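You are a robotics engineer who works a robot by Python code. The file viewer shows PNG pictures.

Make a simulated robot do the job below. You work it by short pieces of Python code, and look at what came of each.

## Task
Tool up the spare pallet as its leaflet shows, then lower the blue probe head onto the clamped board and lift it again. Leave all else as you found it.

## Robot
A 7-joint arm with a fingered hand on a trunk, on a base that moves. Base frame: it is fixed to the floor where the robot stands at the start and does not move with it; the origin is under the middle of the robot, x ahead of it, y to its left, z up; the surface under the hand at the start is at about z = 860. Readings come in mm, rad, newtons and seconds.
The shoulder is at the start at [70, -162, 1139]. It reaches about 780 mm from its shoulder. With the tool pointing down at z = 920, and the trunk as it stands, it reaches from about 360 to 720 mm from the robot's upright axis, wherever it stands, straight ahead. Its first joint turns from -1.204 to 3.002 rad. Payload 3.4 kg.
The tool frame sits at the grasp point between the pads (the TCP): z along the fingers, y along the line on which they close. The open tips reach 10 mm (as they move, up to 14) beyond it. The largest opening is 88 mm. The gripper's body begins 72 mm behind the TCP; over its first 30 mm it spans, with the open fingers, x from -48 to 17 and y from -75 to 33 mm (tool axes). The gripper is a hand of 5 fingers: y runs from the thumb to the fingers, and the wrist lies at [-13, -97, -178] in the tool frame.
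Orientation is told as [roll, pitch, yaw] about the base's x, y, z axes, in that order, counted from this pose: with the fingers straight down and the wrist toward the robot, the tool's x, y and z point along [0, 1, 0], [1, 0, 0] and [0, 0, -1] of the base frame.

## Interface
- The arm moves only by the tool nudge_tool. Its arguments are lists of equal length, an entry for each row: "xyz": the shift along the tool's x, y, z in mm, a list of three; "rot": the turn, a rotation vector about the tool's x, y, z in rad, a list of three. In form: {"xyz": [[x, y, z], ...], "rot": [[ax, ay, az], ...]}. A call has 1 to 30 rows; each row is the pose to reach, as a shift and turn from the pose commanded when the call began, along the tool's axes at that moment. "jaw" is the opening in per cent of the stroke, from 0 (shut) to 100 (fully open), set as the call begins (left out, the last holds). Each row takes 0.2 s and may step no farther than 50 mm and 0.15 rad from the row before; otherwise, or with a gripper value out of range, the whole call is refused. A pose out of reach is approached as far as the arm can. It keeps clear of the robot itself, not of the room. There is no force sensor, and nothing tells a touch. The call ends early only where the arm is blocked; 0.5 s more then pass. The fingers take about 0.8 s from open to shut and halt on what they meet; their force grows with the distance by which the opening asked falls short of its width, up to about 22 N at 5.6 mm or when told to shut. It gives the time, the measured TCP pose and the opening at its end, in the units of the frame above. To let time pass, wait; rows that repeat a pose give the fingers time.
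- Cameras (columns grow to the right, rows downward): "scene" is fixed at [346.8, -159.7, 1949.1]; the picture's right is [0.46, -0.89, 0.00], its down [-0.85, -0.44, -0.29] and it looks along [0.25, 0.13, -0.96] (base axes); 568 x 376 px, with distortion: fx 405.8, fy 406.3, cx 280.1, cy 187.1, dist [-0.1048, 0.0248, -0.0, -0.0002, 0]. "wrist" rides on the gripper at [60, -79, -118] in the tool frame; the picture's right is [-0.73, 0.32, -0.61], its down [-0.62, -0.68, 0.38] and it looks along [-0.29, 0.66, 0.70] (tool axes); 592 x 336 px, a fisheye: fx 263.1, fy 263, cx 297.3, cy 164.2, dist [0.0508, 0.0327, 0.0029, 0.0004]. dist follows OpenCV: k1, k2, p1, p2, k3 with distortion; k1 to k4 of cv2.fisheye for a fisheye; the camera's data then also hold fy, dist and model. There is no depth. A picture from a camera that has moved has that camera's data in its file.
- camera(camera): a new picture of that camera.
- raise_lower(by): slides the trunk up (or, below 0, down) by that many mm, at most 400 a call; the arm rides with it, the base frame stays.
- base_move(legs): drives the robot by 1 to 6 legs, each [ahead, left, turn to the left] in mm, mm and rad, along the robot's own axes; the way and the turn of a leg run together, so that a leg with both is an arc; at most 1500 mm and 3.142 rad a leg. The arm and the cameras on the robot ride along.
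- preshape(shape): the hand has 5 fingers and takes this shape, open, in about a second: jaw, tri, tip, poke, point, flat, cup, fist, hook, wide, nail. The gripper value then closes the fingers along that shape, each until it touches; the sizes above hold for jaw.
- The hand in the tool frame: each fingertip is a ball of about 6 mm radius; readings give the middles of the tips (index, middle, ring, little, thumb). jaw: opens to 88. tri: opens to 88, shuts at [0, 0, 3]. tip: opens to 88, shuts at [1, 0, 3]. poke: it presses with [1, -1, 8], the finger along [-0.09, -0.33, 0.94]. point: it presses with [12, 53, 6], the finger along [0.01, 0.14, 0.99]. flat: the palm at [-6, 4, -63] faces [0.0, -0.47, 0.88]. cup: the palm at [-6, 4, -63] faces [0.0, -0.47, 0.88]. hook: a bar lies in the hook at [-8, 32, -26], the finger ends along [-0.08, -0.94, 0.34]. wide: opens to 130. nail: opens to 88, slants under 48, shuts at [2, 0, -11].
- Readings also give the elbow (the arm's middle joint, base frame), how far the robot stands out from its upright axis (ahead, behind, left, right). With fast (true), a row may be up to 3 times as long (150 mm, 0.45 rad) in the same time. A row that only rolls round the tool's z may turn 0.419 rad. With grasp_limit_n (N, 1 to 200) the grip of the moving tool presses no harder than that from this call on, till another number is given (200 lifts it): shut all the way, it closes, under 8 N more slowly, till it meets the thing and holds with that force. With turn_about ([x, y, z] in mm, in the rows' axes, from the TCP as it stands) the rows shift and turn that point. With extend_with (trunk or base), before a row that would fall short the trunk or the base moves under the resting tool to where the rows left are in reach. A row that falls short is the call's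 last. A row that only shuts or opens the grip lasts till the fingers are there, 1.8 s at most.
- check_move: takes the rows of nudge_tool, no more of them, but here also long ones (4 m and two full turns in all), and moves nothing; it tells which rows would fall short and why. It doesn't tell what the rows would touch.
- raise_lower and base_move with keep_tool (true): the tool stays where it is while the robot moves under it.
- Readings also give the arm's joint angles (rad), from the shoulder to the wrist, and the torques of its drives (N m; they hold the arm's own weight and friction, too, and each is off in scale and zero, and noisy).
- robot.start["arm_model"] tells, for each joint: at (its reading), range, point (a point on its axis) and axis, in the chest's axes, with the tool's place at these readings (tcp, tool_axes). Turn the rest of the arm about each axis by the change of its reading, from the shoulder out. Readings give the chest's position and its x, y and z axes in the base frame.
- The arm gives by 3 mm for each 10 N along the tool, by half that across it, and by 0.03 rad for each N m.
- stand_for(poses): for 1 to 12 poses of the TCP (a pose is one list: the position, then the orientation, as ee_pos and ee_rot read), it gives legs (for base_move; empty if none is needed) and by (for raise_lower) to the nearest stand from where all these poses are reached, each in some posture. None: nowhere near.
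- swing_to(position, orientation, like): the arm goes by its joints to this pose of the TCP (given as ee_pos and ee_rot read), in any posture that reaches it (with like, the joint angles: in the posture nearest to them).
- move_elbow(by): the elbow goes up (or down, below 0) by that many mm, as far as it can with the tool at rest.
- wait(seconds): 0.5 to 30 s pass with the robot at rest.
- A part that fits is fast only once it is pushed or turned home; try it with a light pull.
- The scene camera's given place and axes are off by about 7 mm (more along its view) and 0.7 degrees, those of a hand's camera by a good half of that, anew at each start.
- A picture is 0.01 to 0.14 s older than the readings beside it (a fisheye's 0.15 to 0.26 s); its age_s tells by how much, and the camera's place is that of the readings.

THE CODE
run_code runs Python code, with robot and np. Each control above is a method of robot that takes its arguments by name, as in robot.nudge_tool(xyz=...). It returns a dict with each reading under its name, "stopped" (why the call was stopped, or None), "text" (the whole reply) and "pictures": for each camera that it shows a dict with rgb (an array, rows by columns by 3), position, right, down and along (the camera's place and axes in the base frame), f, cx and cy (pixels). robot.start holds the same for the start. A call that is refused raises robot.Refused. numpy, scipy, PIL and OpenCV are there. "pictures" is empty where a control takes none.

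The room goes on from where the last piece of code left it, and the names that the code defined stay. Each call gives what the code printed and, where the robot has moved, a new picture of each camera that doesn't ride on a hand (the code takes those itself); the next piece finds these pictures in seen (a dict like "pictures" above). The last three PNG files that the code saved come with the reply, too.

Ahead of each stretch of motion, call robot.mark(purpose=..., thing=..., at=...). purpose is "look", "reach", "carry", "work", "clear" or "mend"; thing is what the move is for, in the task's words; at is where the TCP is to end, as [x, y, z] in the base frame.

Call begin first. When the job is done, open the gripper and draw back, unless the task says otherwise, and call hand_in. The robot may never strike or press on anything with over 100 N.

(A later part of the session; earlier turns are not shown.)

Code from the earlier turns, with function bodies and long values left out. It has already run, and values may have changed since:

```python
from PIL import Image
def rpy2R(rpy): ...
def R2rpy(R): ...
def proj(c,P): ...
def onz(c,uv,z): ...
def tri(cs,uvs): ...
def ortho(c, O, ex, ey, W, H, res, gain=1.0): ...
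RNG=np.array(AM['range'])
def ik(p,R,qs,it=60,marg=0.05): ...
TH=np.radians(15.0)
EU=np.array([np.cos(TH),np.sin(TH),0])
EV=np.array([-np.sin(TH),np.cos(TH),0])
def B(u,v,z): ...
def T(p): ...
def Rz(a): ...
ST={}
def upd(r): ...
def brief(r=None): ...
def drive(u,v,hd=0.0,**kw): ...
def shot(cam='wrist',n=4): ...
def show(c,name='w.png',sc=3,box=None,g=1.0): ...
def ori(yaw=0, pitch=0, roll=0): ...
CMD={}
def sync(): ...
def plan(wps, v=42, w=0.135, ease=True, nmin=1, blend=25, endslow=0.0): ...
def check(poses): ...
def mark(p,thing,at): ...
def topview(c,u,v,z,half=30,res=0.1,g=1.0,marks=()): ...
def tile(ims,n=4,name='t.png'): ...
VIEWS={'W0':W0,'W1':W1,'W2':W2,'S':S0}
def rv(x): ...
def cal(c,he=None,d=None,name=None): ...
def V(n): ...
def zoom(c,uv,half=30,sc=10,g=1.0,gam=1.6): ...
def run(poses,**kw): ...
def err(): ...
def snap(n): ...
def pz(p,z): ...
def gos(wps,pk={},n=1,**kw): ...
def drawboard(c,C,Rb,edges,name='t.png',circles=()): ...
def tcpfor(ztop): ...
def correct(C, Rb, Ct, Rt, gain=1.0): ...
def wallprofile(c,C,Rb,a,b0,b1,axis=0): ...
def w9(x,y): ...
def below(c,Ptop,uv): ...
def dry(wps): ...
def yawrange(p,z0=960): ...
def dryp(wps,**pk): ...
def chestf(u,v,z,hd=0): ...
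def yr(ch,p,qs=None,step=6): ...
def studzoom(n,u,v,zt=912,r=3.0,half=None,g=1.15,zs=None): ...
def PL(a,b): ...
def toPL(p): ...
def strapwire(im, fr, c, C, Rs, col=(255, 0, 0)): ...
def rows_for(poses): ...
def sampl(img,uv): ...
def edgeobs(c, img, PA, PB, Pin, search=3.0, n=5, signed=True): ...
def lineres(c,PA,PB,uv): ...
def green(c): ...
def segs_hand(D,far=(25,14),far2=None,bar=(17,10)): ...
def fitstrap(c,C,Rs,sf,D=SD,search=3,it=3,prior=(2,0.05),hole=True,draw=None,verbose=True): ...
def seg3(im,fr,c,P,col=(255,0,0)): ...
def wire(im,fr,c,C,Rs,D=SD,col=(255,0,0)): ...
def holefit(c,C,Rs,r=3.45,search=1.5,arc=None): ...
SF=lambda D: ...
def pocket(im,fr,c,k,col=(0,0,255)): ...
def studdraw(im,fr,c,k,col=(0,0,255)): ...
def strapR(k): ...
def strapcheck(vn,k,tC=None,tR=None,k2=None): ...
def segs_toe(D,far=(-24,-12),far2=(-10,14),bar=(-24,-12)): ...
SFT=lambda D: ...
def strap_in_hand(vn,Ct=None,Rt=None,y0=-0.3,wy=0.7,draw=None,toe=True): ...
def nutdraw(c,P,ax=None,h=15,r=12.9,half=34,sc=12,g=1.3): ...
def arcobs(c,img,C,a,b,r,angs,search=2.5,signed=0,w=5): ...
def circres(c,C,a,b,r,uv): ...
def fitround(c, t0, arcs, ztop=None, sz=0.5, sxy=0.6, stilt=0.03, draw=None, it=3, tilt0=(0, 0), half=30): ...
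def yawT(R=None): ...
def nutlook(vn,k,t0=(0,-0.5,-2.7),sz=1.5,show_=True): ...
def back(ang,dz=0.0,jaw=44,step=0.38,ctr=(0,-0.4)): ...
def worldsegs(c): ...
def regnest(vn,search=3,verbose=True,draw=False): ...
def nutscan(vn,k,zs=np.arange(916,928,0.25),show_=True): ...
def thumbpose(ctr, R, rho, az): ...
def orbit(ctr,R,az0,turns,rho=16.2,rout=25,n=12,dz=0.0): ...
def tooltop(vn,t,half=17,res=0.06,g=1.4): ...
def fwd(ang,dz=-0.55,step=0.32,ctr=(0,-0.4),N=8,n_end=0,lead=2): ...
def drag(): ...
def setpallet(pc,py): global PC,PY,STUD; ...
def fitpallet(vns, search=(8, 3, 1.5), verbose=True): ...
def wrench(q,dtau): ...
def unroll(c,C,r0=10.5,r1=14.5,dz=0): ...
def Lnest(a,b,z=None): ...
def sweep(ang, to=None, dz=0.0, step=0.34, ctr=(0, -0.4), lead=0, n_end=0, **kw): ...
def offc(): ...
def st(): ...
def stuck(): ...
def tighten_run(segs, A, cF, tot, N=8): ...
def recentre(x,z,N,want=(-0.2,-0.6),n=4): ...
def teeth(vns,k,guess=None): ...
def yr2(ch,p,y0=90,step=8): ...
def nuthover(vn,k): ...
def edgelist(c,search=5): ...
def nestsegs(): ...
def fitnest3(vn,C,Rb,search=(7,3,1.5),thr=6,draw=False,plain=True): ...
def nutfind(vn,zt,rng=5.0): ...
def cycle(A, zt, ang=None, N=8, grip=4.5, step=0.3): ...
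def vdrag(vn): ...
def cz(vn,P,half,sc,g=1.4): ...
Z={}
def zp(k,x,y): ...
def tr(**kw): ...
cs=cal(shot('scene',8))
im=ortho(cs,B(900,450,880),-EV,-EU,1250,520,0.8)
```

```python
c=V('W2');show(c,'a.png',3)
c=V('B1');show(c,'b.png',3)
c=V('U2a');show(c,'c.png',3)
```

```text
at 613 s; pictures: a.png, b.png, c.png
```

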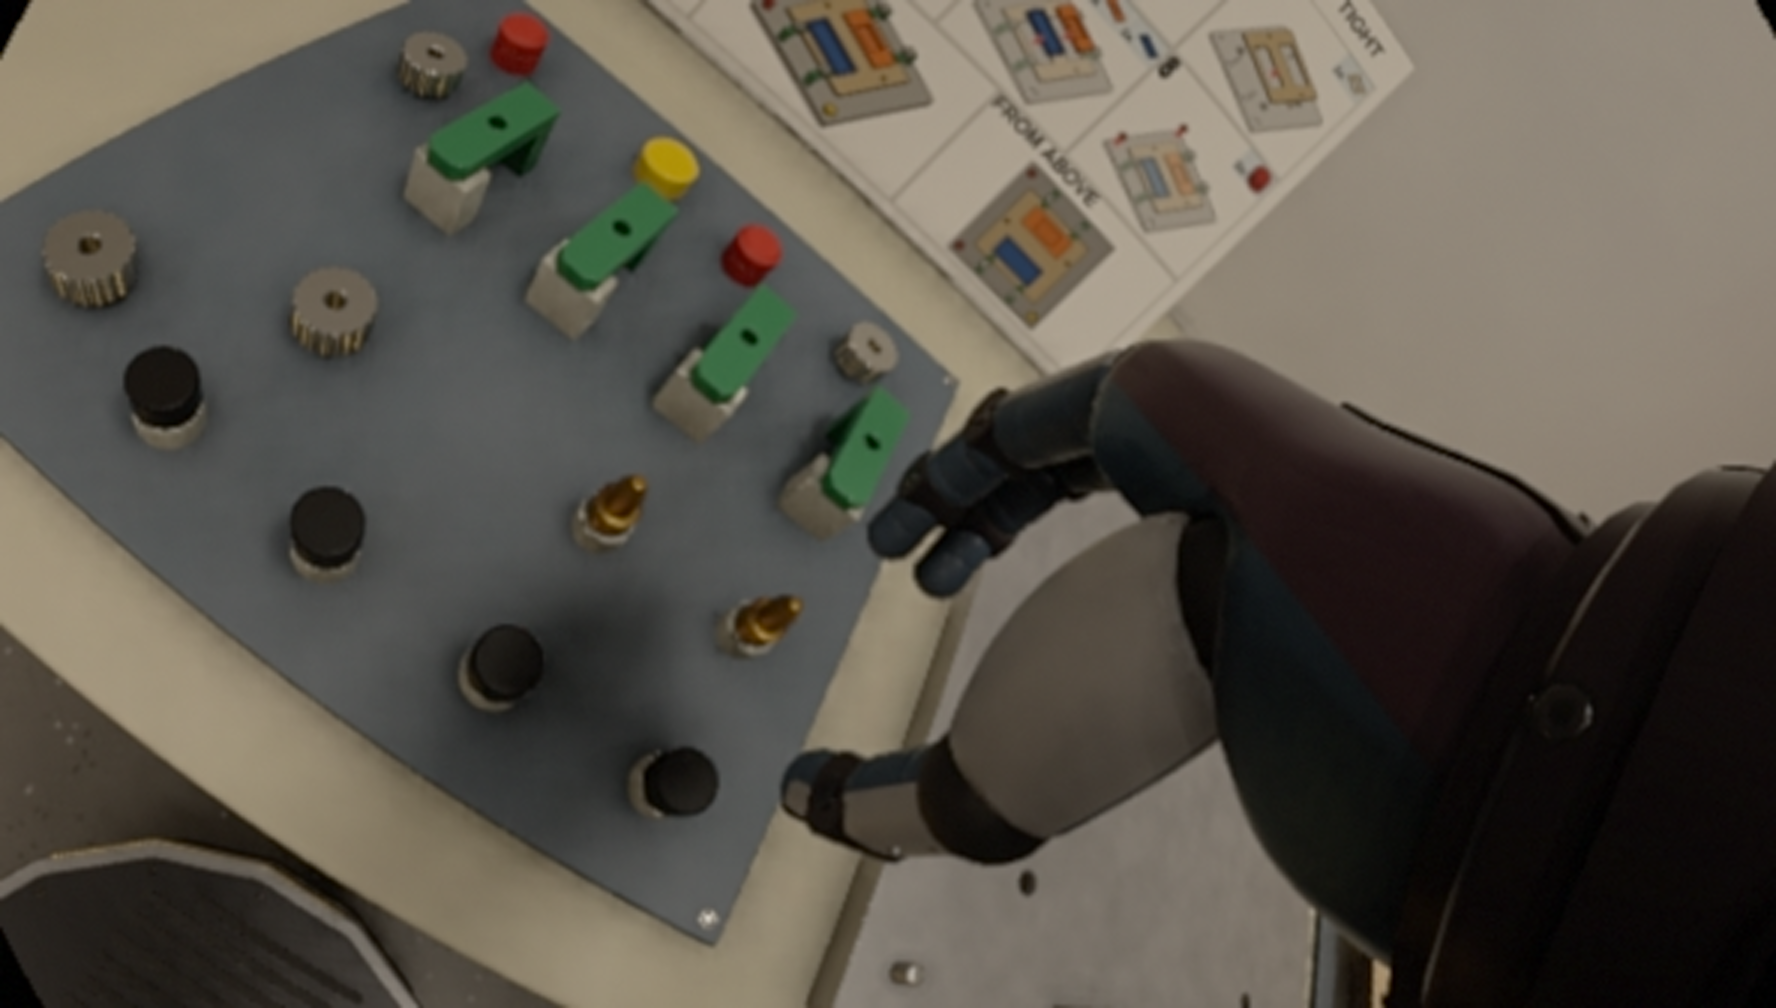

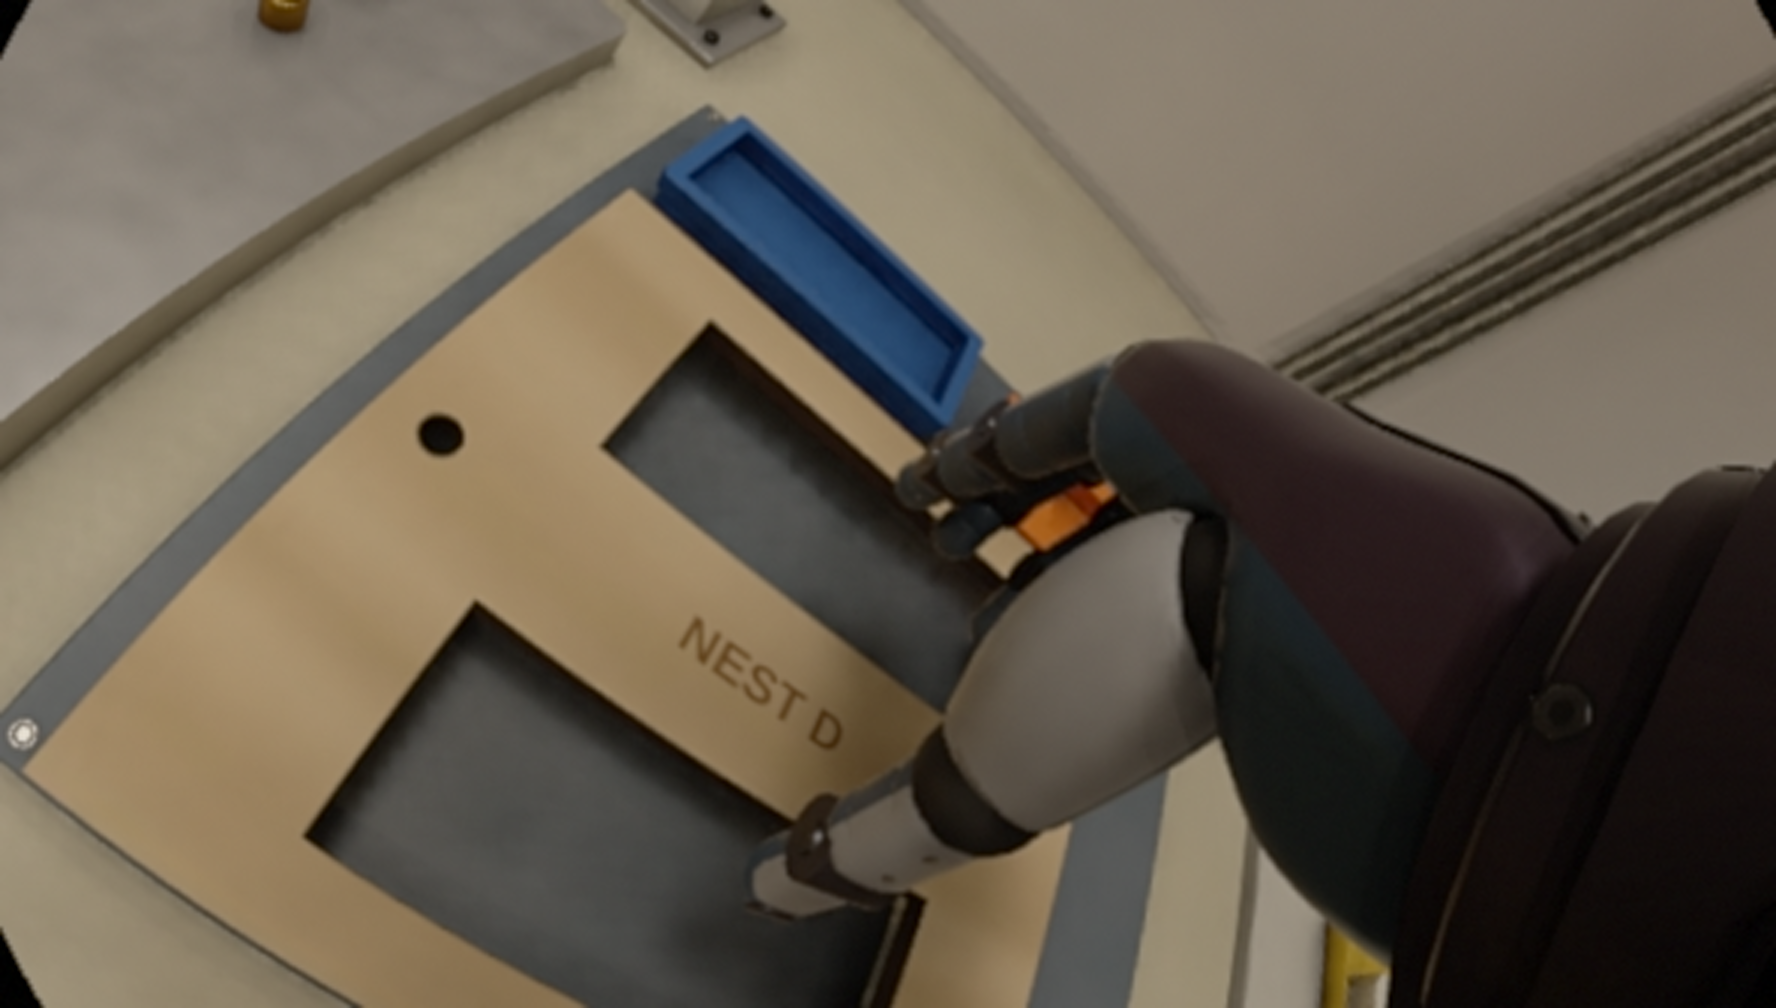

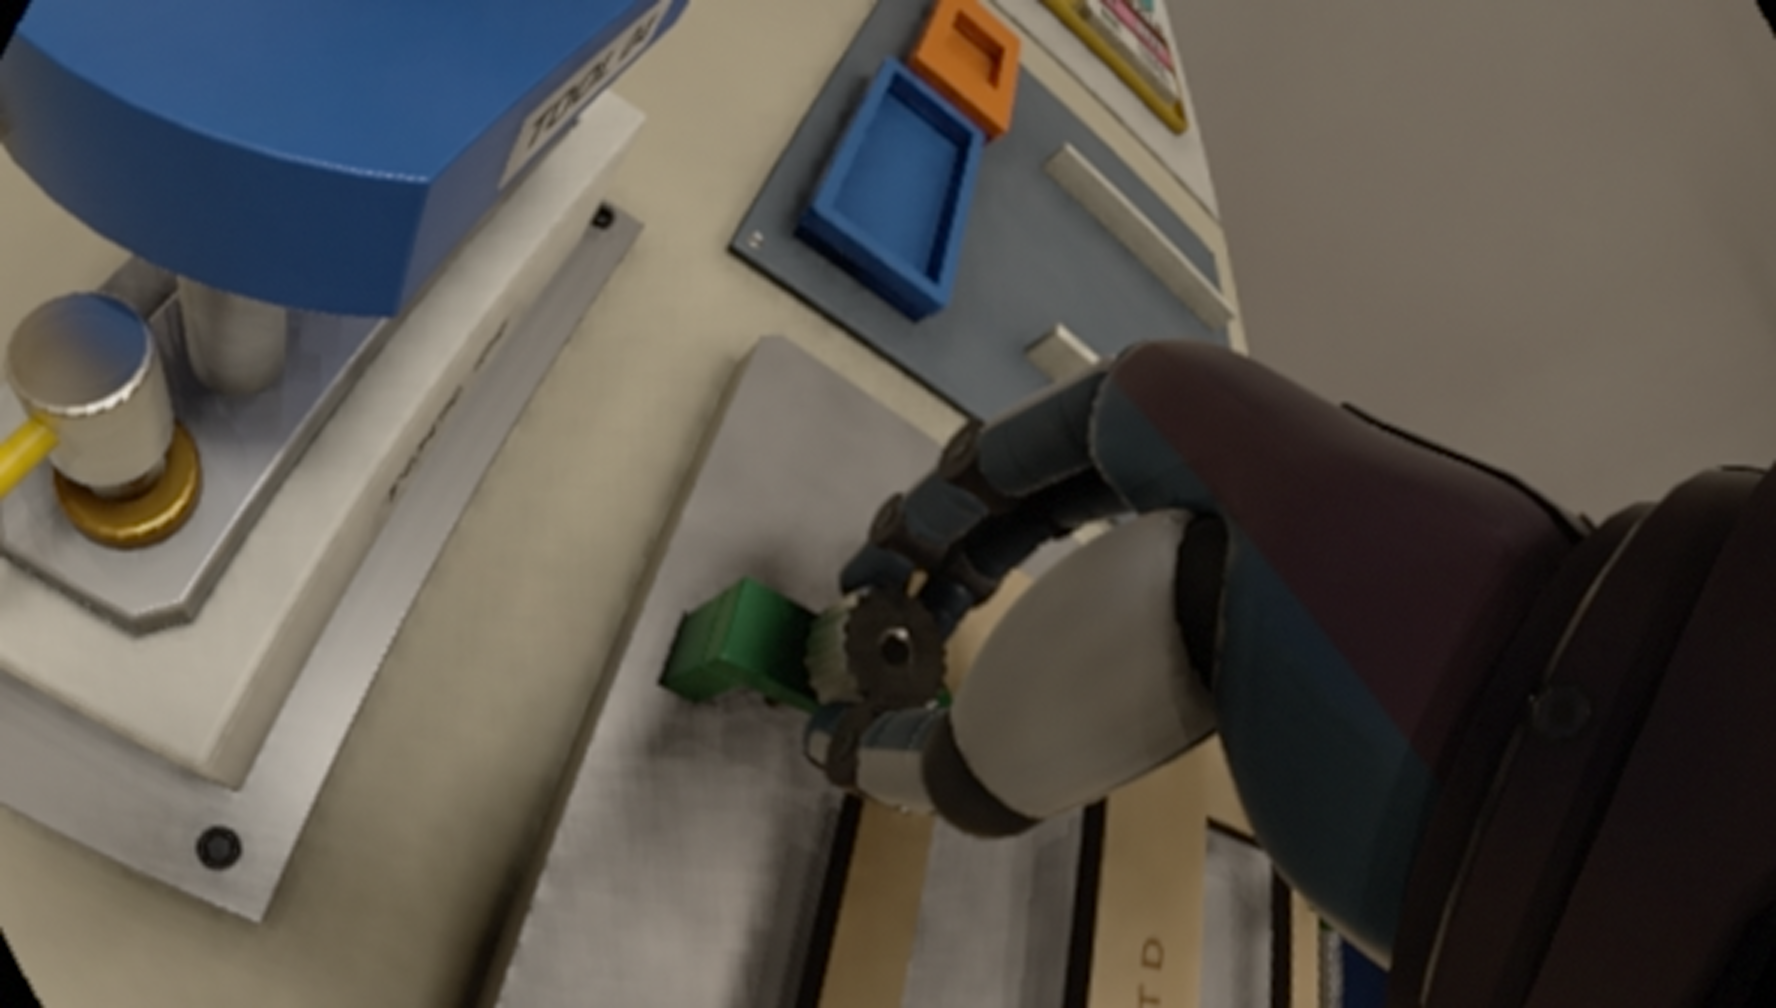

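```python
am=robot.start['arm_model'];print(am)
for n in ['B1','B3','B9','S1','S1j','U2a']:
    c=VIEWS[n];x,y,h=c['robot x, y, heading'];print(n,T([x,y,0]),T(c['ee_pos']),np.degrees(R2rpy(Rz(-TH)@rpy2R(c['ee_rot']))),c['joint angles'])
brief();print(ST['trunk travel left (down, up)'],ST['elbow'],ST['stands out'])
print(robot.stand_for(poses=[list(B(716,-617,885))+list(R2rpy(ori(0))),list(B(726,-459,885))+list(R2rpy(ori(0))),list(B(645,-178,905))+list(R2rpy(ori(2))),list(B(540,-181,905))+list(R2rpy(ori(2))),list(B(540,-181,950))+list(R2rpy(ori(2)))]))
```

```text
{'at': [2.55918, 0.34575, -2.2061, 2.04064, 1.65544, -0.97669, 1.56434], 'range': [[-1.15192, 2.96706], [-0.40143, 2.56563], [-2.56563, 2.56563], [0.03491, 2.51327], [-2.86234, 2.86234], [-1.41372, 1.41372], [-3.00197, 3.00197]], 'point': [[69.3, -93.8, 0.1], [69.3, -160.4, 0.2], [117.3, -191.7, 73.1], [247.5, -243.2, 240.3], [297.5, -172.9, 221.9], [358.2, -25.8, 143.0], [391.3, -25.9, 99.1]], 'axis': [[0.0, -1.0, 0.0011], [0.8354, -0.0006, -0.5496], [0.5171, -0.338, 0.7863], [-0.5619, 0.5589, 0.6098], [0.3415, 0.8282, -0.4444], [0.7982, -0.0059, 0.6024], [0.6024, -0.0009, -0.7982]], 'slides': [False, False, False, False, False, False, False], 'tcp': [455.2, -13.4, -34.7], 'tool_axes': [[0.0001, 1.0, -0.001], [1.0, -0.0001, 0.0007], [0.0007, -0.001, -1.0]]}
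B1 [123.88 113.82   0.  ] [ 565.09 -507.55  941.2 ] [-0.23 -0.17  0.99] [1.361, 1.342, -1.857, 0.745, 2.482, -0.754, -0.997]
B3 [123.88 113.82   0.  ] [ 603.29 -180.29  919.7 ] [-0.34 -0.4   3.05] [1.234, 1.269, -1.655, 1.957, 0.738, -0.794, 1.0]
B9 [123.88 113.82   0.  ] [ 604.59 -178.56  894.4 ] [-0.06 -0.57  0.93] [1.175, 1.229, -1.669, 1.908, 0.639, -0.764, 1.107]
S1 [123.88 113.82   0.  ] [631.02  54.54 918.8 ] [ -0.11  -0.11 -89.08] [1.742, -0.061, -2.424, 1.302, 1.787, -1.421, 2.773]
S1j [123.88 113.82   0.  ] [ 484.17 -236.57  917.7 ] [ 0.8  -0.63 88.76] [1.55, 1.422, -2.028, 1.618, 2.29, -1.072, -1.7]
U2a [198.51  41.12   0.  ] [ 711.86 -239.92  916.1 ] [  0.4    0.06 -99.97] [1.714, 0.524, -2.381, 1.41, 1.475, -1.421, 2.639]
t 613.1 T [ 472.59 -127.56  914.2 ] rpyT [ 0.29  0.   83.72] w 15.5 stop None q [ 1.47  1.32 -2.02  1.95  2.02 -0.71 -1.22] chest [ 116.13  103.05 1245.1 ]
[-734.0, 206.0] [365.8, -263.0, 1224.3] [414.0, 261.0, 261.0, 525.0]
{'stopped': None, 'text': 'legs: [[75.0, -300.0, 0.0]]\nby: -100.0', 'legs': [[75.0, -300.0, 0.0]], 'by': -100.0, 'pictures': {}}
at 613 s; pictures: scene
```

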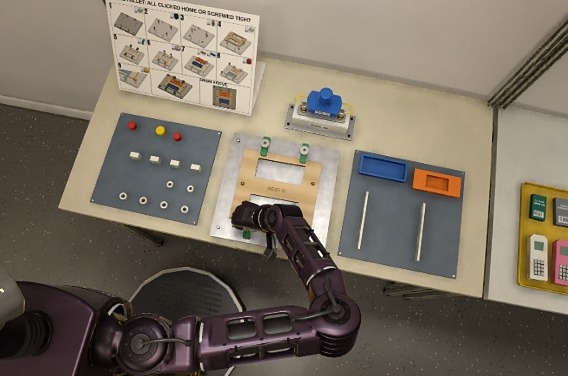

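```python
print(ST['chest axes'])
def ikT(ch,u,v,z,yaw,qs=None,pitch=0):
    p=np.array([u,v,z])-np.array(ch);R=rpy2R(np.radians([0,pitch,yaw]))
    q,ok=ik(p,R,np.array([1.3,1.2,-1.7,1.5,1.5,-0.8,0.0]) if qs is None else qs,it=150)
    m=np.minimum(q-RNG[:,0],RNG[:,1]-q)
    return q,ok,m.min()
for ch in [(160,-60,1245),(160,-100,1245),(190,-60,1245),(190,-100,1245),(160,-150,1245),(190,-150,1245),(130,-150,1245)]:
    print(ch)
    for t in [(716,-617,880,0),(726,-459,880,0),(645,-178,900,2),(540,-181,900,2),(540,-181,950,2)]:
        q,ok,m=ikT(ch,*t);print('   ',t,ok,q.round(2),round(m,2))
```

```text
[[0.9664, 0.257, -0.0005], [-0.257, 0.9664, 0.0025], [0.0012, -0.0023, 1.0]]
(160, -60, 1245)
    (716, -617, 880, 0) False [ 1.09  0.84 -1.33  0.2   2.2  -0.76 -1.01] 0.17
    (726, -459, 880, 0) True [ 1.2   1.05 -1.68  1.17  1.39 -0.46  0.26] 0.89
    (645, -178, 900, 2) True [ 1.18  0.8  -1.69  1.99  0.49 -1.16  1.44] 0.25
    (540, -181, 900, 2) True [ 1.17  0.91 -1.88  2.36  0.28 -1.36  1.69] 0.05
    (540, -181, 950, 2) False [ 1.52  0.88 -2.1   2.46  0.43 -1.36  1.82] 0.05
(160, -100, 1245)
    (716, -617, 880, 0) True [ 1.08  0.91 -1.41  0.45  2.13 -0.68 -0.8 ] 0.41
    (726, -459, 880, 0) True [ 1.21  1.03 -1.7   1.3   1.14 -0.5   0.56] 0.87
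    (645, -178, 900, 2) True [ 1.2   0.68 -1.71  1.96  0.49 -1.23  1.51] 0.18
    (540, -181, 900, 2) True [ 1.51  0.61 -2.28  2.34  0.34 -1.36  2.08] 0.05
    (540, -181, 950, 2) True [ 1.69  0.6  -2.28  2.44  0.49 -1.36  2.1 ] 0.05
(190, -60, 1245)
    (716, -617, 880, 0) False [ 1.06  0.88 -1.32  0.2   2.25 -0.8  -1.06] 0.17
    (726, -459, 880, 0) True [ 1.18  1.15 -1.69  1.33  1.24 -0.45  0.42] 0.87
    (645, -178, 900, 2) True [ 1.16  0.84 -1.71  2.1   0.43 -1.22  1.5 ] 0.19
    (540, -181, 900, 2) True [ 1.54  0.73 -2.42  2.45  0.2  -1.36  2.11] 0.05
    (540, -181, 950, 2) False [ 1.74  0.75 -2.42  2.46  0.35 -1.36  2.1 ] 0.05
(190, -100, 1245)
    (716, -617, 880, 0) True [ 1.06  1.1  -1.5   0.79  2.09 -0.55 -0.62] 0.76
    (726, -459, 880, 0) True [ 1.19  1.13 -1.7   1.45  1.   -0.52  0.7 ] 0.87
    (645, -178, 900, 2) True [ 1.18  0.71 -1.74  2.08  0.44 -1.3   1.57] 0.11
    (540, -181, 900, 2) False [ 1.65  0.42 -2.52  2.43  0.3  -1.36  2.39] 0.05
    (540, -181, 950, 2) False [ 1.83  0.42 -2.51  2.46  0.43 -1.36  2.4 ] 0.05
(160, -150, 1245)
    (716, -617, 880, 0) True [ 1.13  1.05 -1.59  0.91  1.85 -0.49 -0.3 ] 0.88
    (726, -459, 880, 0) True [ 1.21  0.99 -1.69  1.42  0.91 -0.6   0.82] 0.82
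    (645, -178, 900, 2) True [ 1.22  0.53 -1.74  1.91  0.5  -1.31  1.58] 0.11
    (540, -181, 900, 2) True [ 1.61  0.32 -2.36  2.27  0.46 -1.36  2.3 ] 0.05
    (540, -181, 950, 2) True [ 1.75  0.34 -2.31  2.38  0.6  -1.36  2.29] 0.05
(190, -150, 1245)
    (716, -617, 880, 0) True [ 1.13  1.17 -1.64  1.1   1.75 -0.43 -0.16] 0.93
    (726, -459, 880, 0) True [ 1.18  1.08 -1.68  1.57  0.8  -0.62  0.93] 0.79
    (645, -178, 900, 2) True [ 1.24  0.54 -1.81  2.02  0.47 -1.36  1.68] 0.05
    (540, -181, 900, 2) False [ 1.7   0.14 -2.52  2.36  0.45 -1.36  2.58] 0.05
    (540, -181, 950, 2) False [ 1.85  0.18 -2.44  2.46  0.58 -1.36  2.54] 0.05
(130, -150, 1245)
    (716, -617, 880, 0) True [ 1.13  0.9  -1.5   0.63  1.95 -0.58 -0.5 ] 0.6
    (726, -459, 880, 0) True [ 1.23  0.9  -1.69  1.25  1.05 -0.57  0.69] 0.84
    (645, -178, 900, 2) True [ 1.23  0.5  -1.71  1.78  0.54 -1.23  1.5 ] 0.18
    (540, -181, 900, 2) True [ 1.47  0.46 -2.15  2.18  0.46 -1.36  2.03] 0.05
    (540, -181, 950, 2) True [ 1.64  0.46 -2.15  2.28  0.61 -1.36  2.06] 0.05
at 613 s; pictures: none, as the robot has not moved
```

```python
print('legs',T(onz(cs,[[490/3,735/3]],0)[0]),T(onz(cs,[[1155/3,860/3]],0)[0]),T(onz(cs,[[1185/3,895/3]],0)[0]))
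p,R=CMD['p'].copy(),CMD['R'].copy()
print(T(p),yawT())
up=[(pz(p,940),R),(B(500,-140,975),ori(55))]
ps=[(p,R),(pz(p,915),R)]
mark('clear','nut',up[-1][0])
run(ps,jaw=48,grasp_limit_n=20)
ps=plan(up);print(check(ps)[:200]);run(ps)
brief()
```

```text
legs [454.51 350.66   0.  ] [ 494.93 -730.94    0.  ] [ 451.24 -786.46    0.  ]
[ 473.69 -129.8   913.65] 83.00000000000007
every row is in reach
fingertips at the last pose, as now bent (base frame): [[521.0, 24.0, 973.0], [536.0, 19.0, 973.0], [537.0, -16.0, 1023.0], [546.0, -21.0, 1030.0], [510.0, -30.0, 974.0]]
t 616.5 T [ 500.91 -137.01  976.4 ] rpyT [ 0.11 -0.17 55.42] w 42.7 stop None q [ 1.58  1.45 -1.94  2.12  1.65 -0.65 -0.44] chest [ 114.34  103.33 1251.  ]
at 617 s; pictures: scene
```

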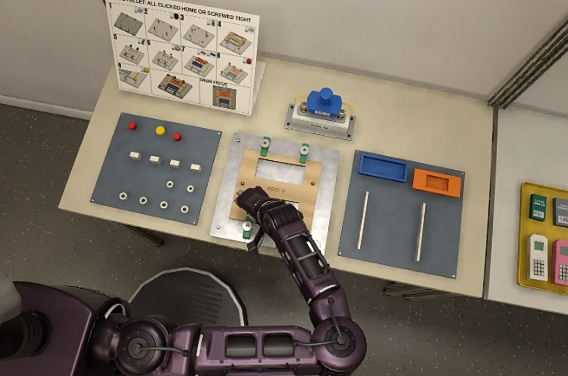

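```python
c=snap('I0');show(c,'a.png',2)
fitpallet(['I0'])
cs=cal(shot('scene',8))
ims=[topview(cs,720,-540,883,170,0.4)]
for n in ['U2a','U1a','U2b','U2c']:
    ims.append(topview(V(n),720,-540,883,170,0.4,1.2))
tile(ims[:4],2,'b.png')
```

```text
pallet [ 591.39 -179.94] moved [-10.65   0.42] yaw 2.01 n 22 med 0.09 FL [ 705.89 -120.89]
at 617 s; pictures: a.png, b.png
```

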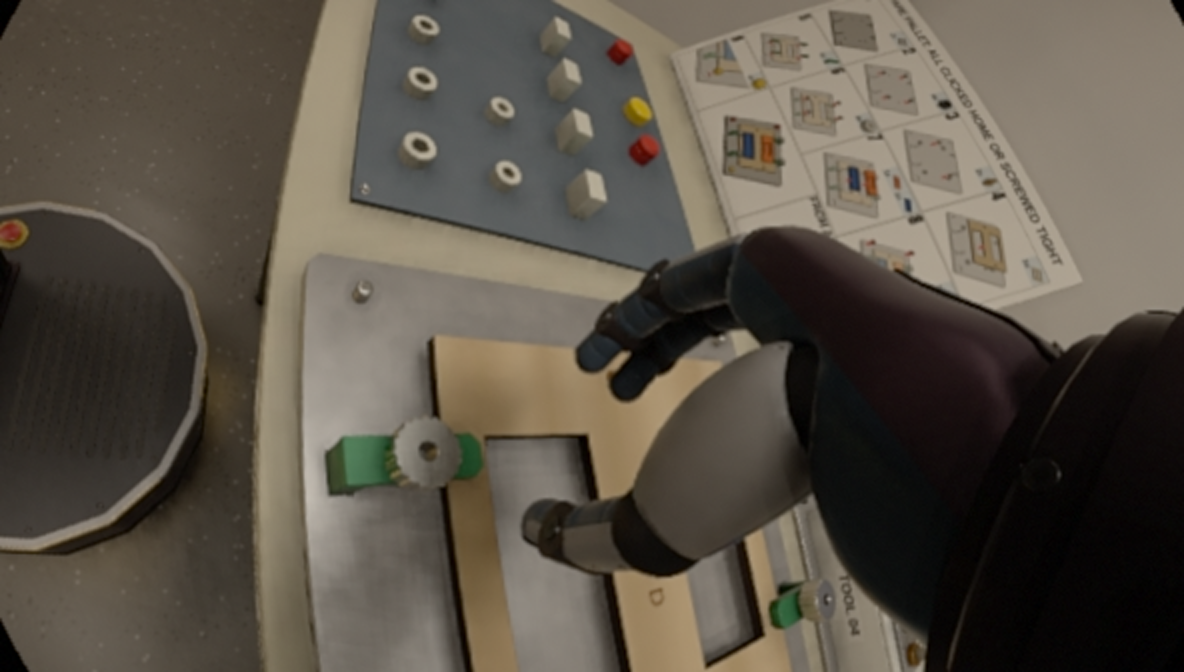

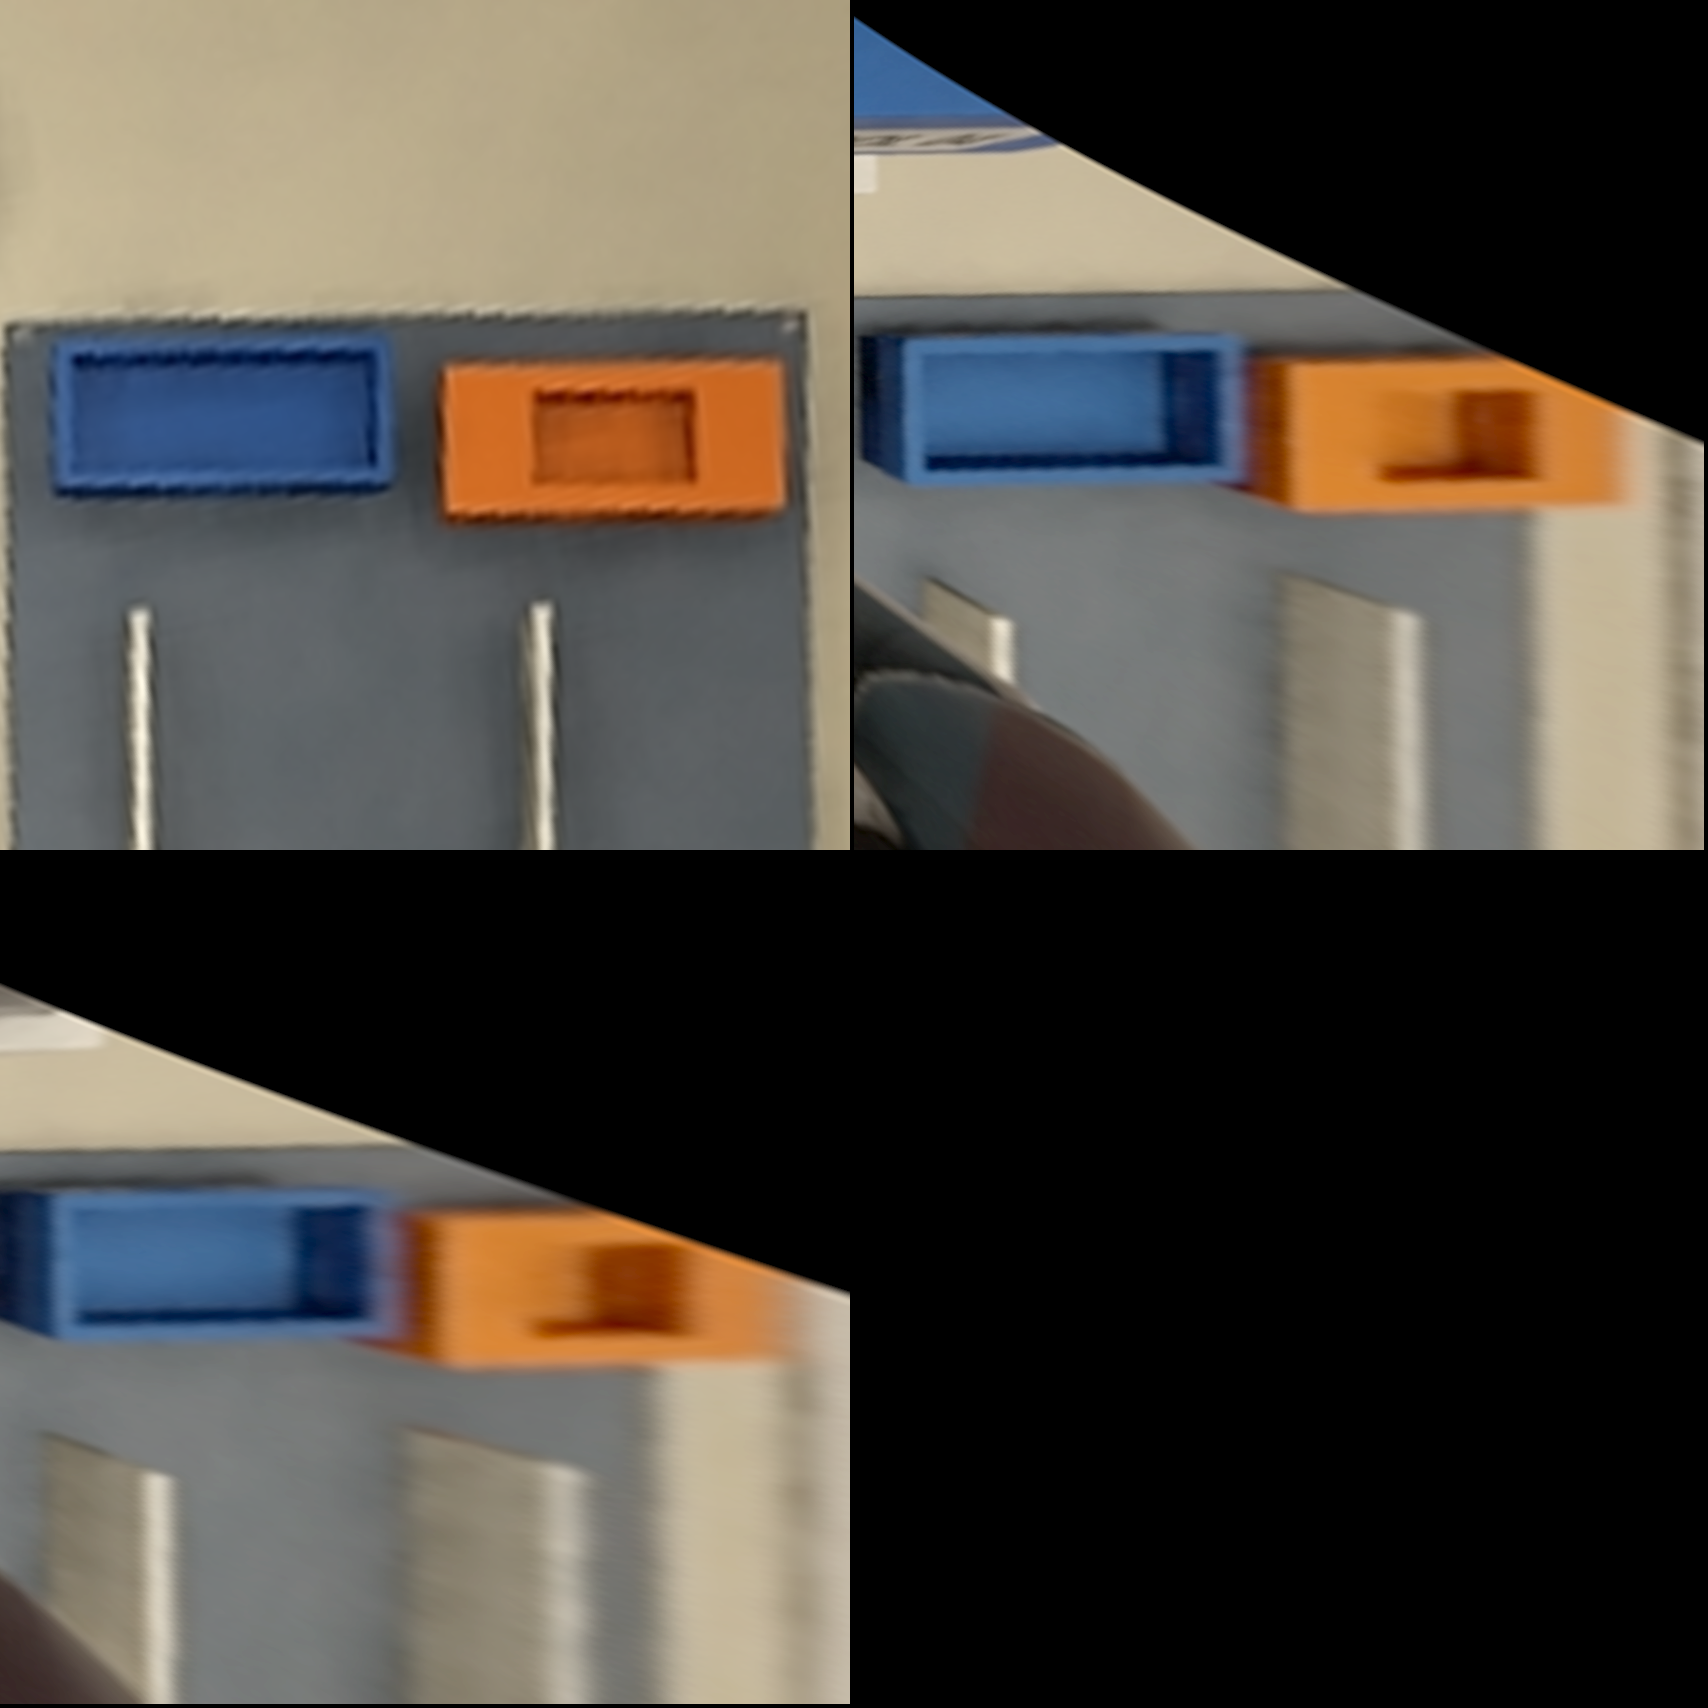

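```python
mark('reach','orange insert',B(716,-612,915))
upd(robot.preshape(shape='jaw'))
r=drive(176,-118);sync();brief();print(r['stopped'],r['fingertips'])
wp=[(B(690,-570,950),ori(8)),(B(715.6,-611,908),ori(0.7))]
print(dryp(wp))
```

```text
t 619.8 T [ 566.94 -358.45  976.7 ] rpyT [ 0.23 -0.17 55.53] w 82.7 stop None q [ 1.58  1.45 -1.94  2.11  1.65 -0.65 -0.44] chest [ 180.1  -118.76 1251.1 ]
None [[5.1, 49.8, 1.5], [-10.2, 49.6, 2.3], [-22.9, 49.4, -0.3], [-36.2, 47.6, -15.9], [-0.2, -50.1, 1.2]]
every row is in reach
fingertips at the last pose, as now bent (base frame): [[895.0, -388.0, 906.0], [899.0, -401.0, 905.0], [903.0, -415.0, 908.0], [905.0, -428.0, 924.0], [801.0, -420.0, 907.0]]
at 620 s; pictures: scene
```

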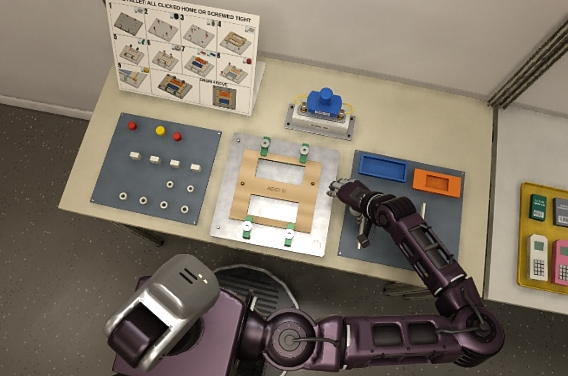

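```python
c=snap('I0b')
gos(wp,n=2,jaw=92)
c=snap('I1');show(c,'a.png',3);brief();print(err())
```

```text
t 622.5 T [ 714.68 -611.51  905.4 ] rpyT [-0.17 -0.17  0.53] w 79.6 stop None q [ 1.31  1.15 -1.86  0.99  2.07 -0.46 -0.43] chest [ 180.56 -118.57 1251.  ]
(array([-0.92, -0.51, -2.6 ]), array([-0.17, -0.17, -0.17]))
at 623 s; pictures: scene, a.png
```

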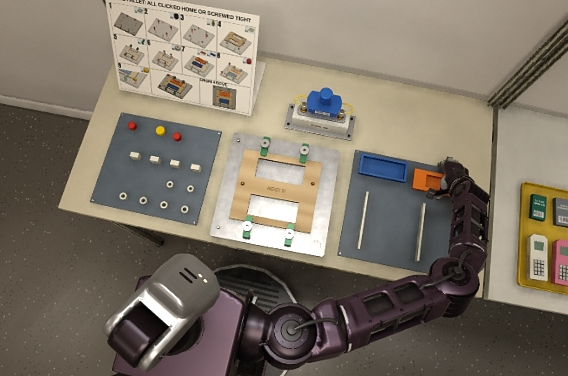

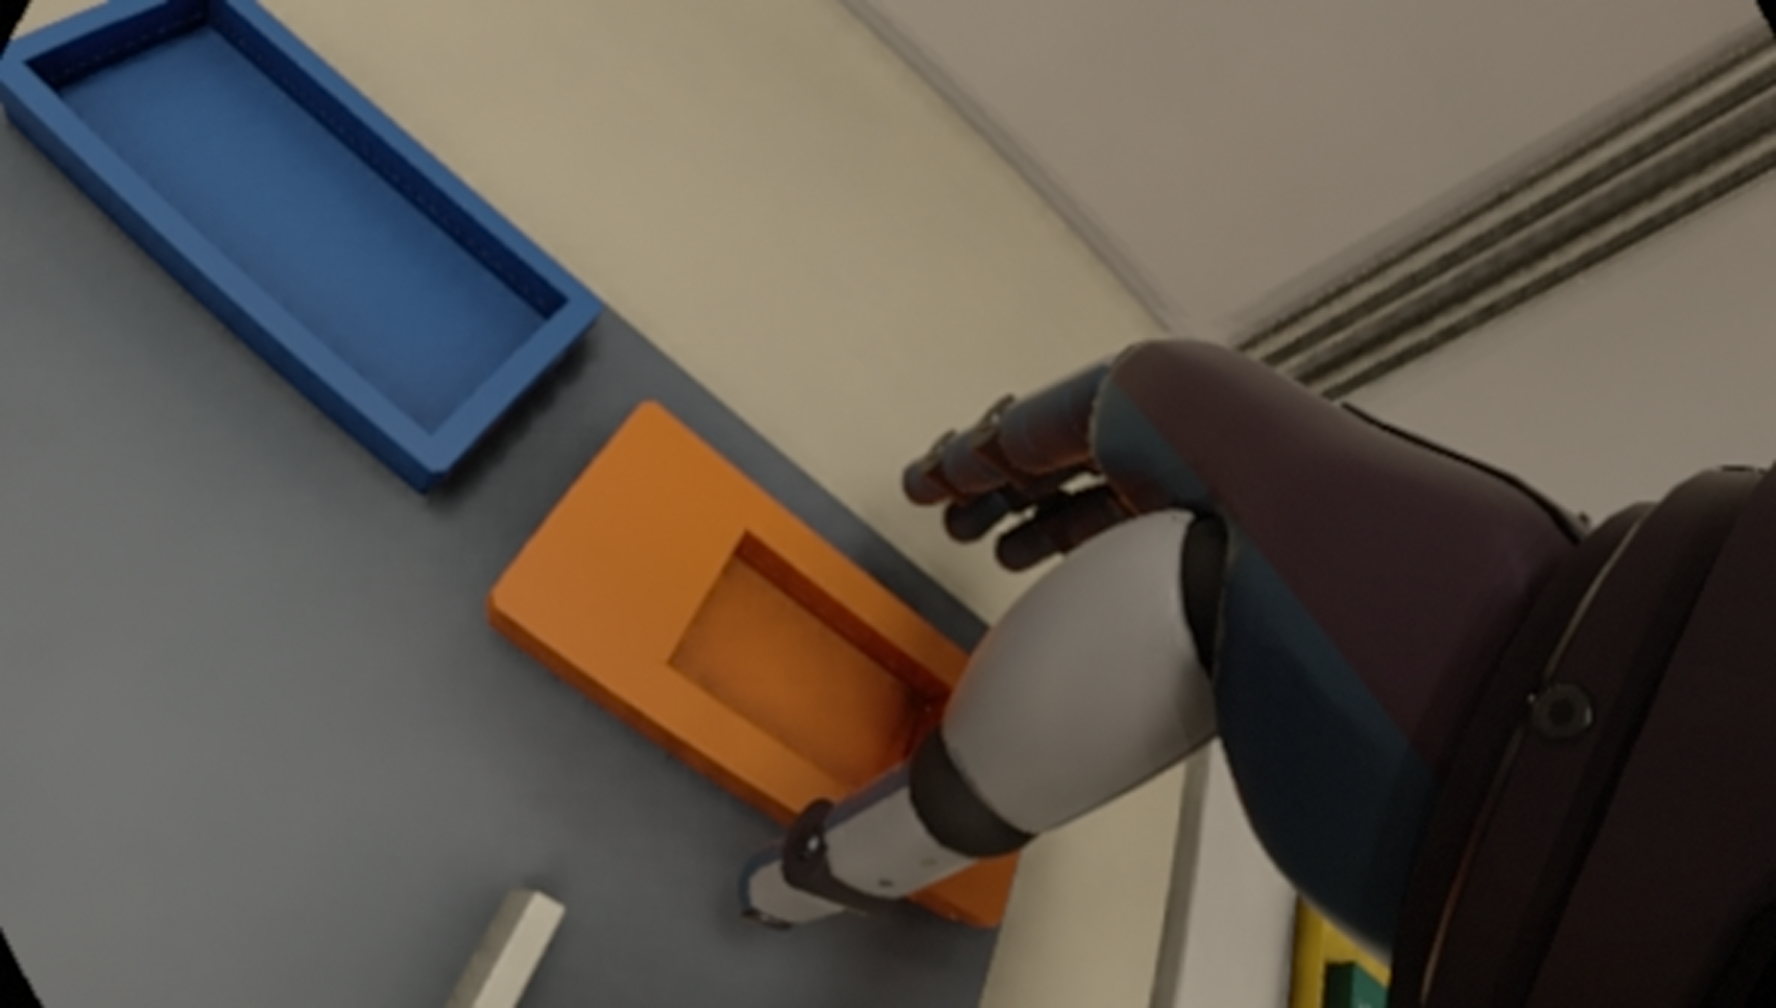

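```python
c=V('I1')
a=topview(c,720,-560,883,130,0.2,1.3)[350:950]
Image.fromarray(a).save('a.png')
show(V('I0b'),'b.png',2)
c=V('U2a');z1,_=zoom(c,(290,70),45,8,1.5,2.0)
c=V('I1');z2,_=zoom(c,(150,150),45,8,1.5,2.0)
tile([z1,z2],2,'c.png')
```

```text
at 623 s; pictures: a.png, b.png, c.png
```

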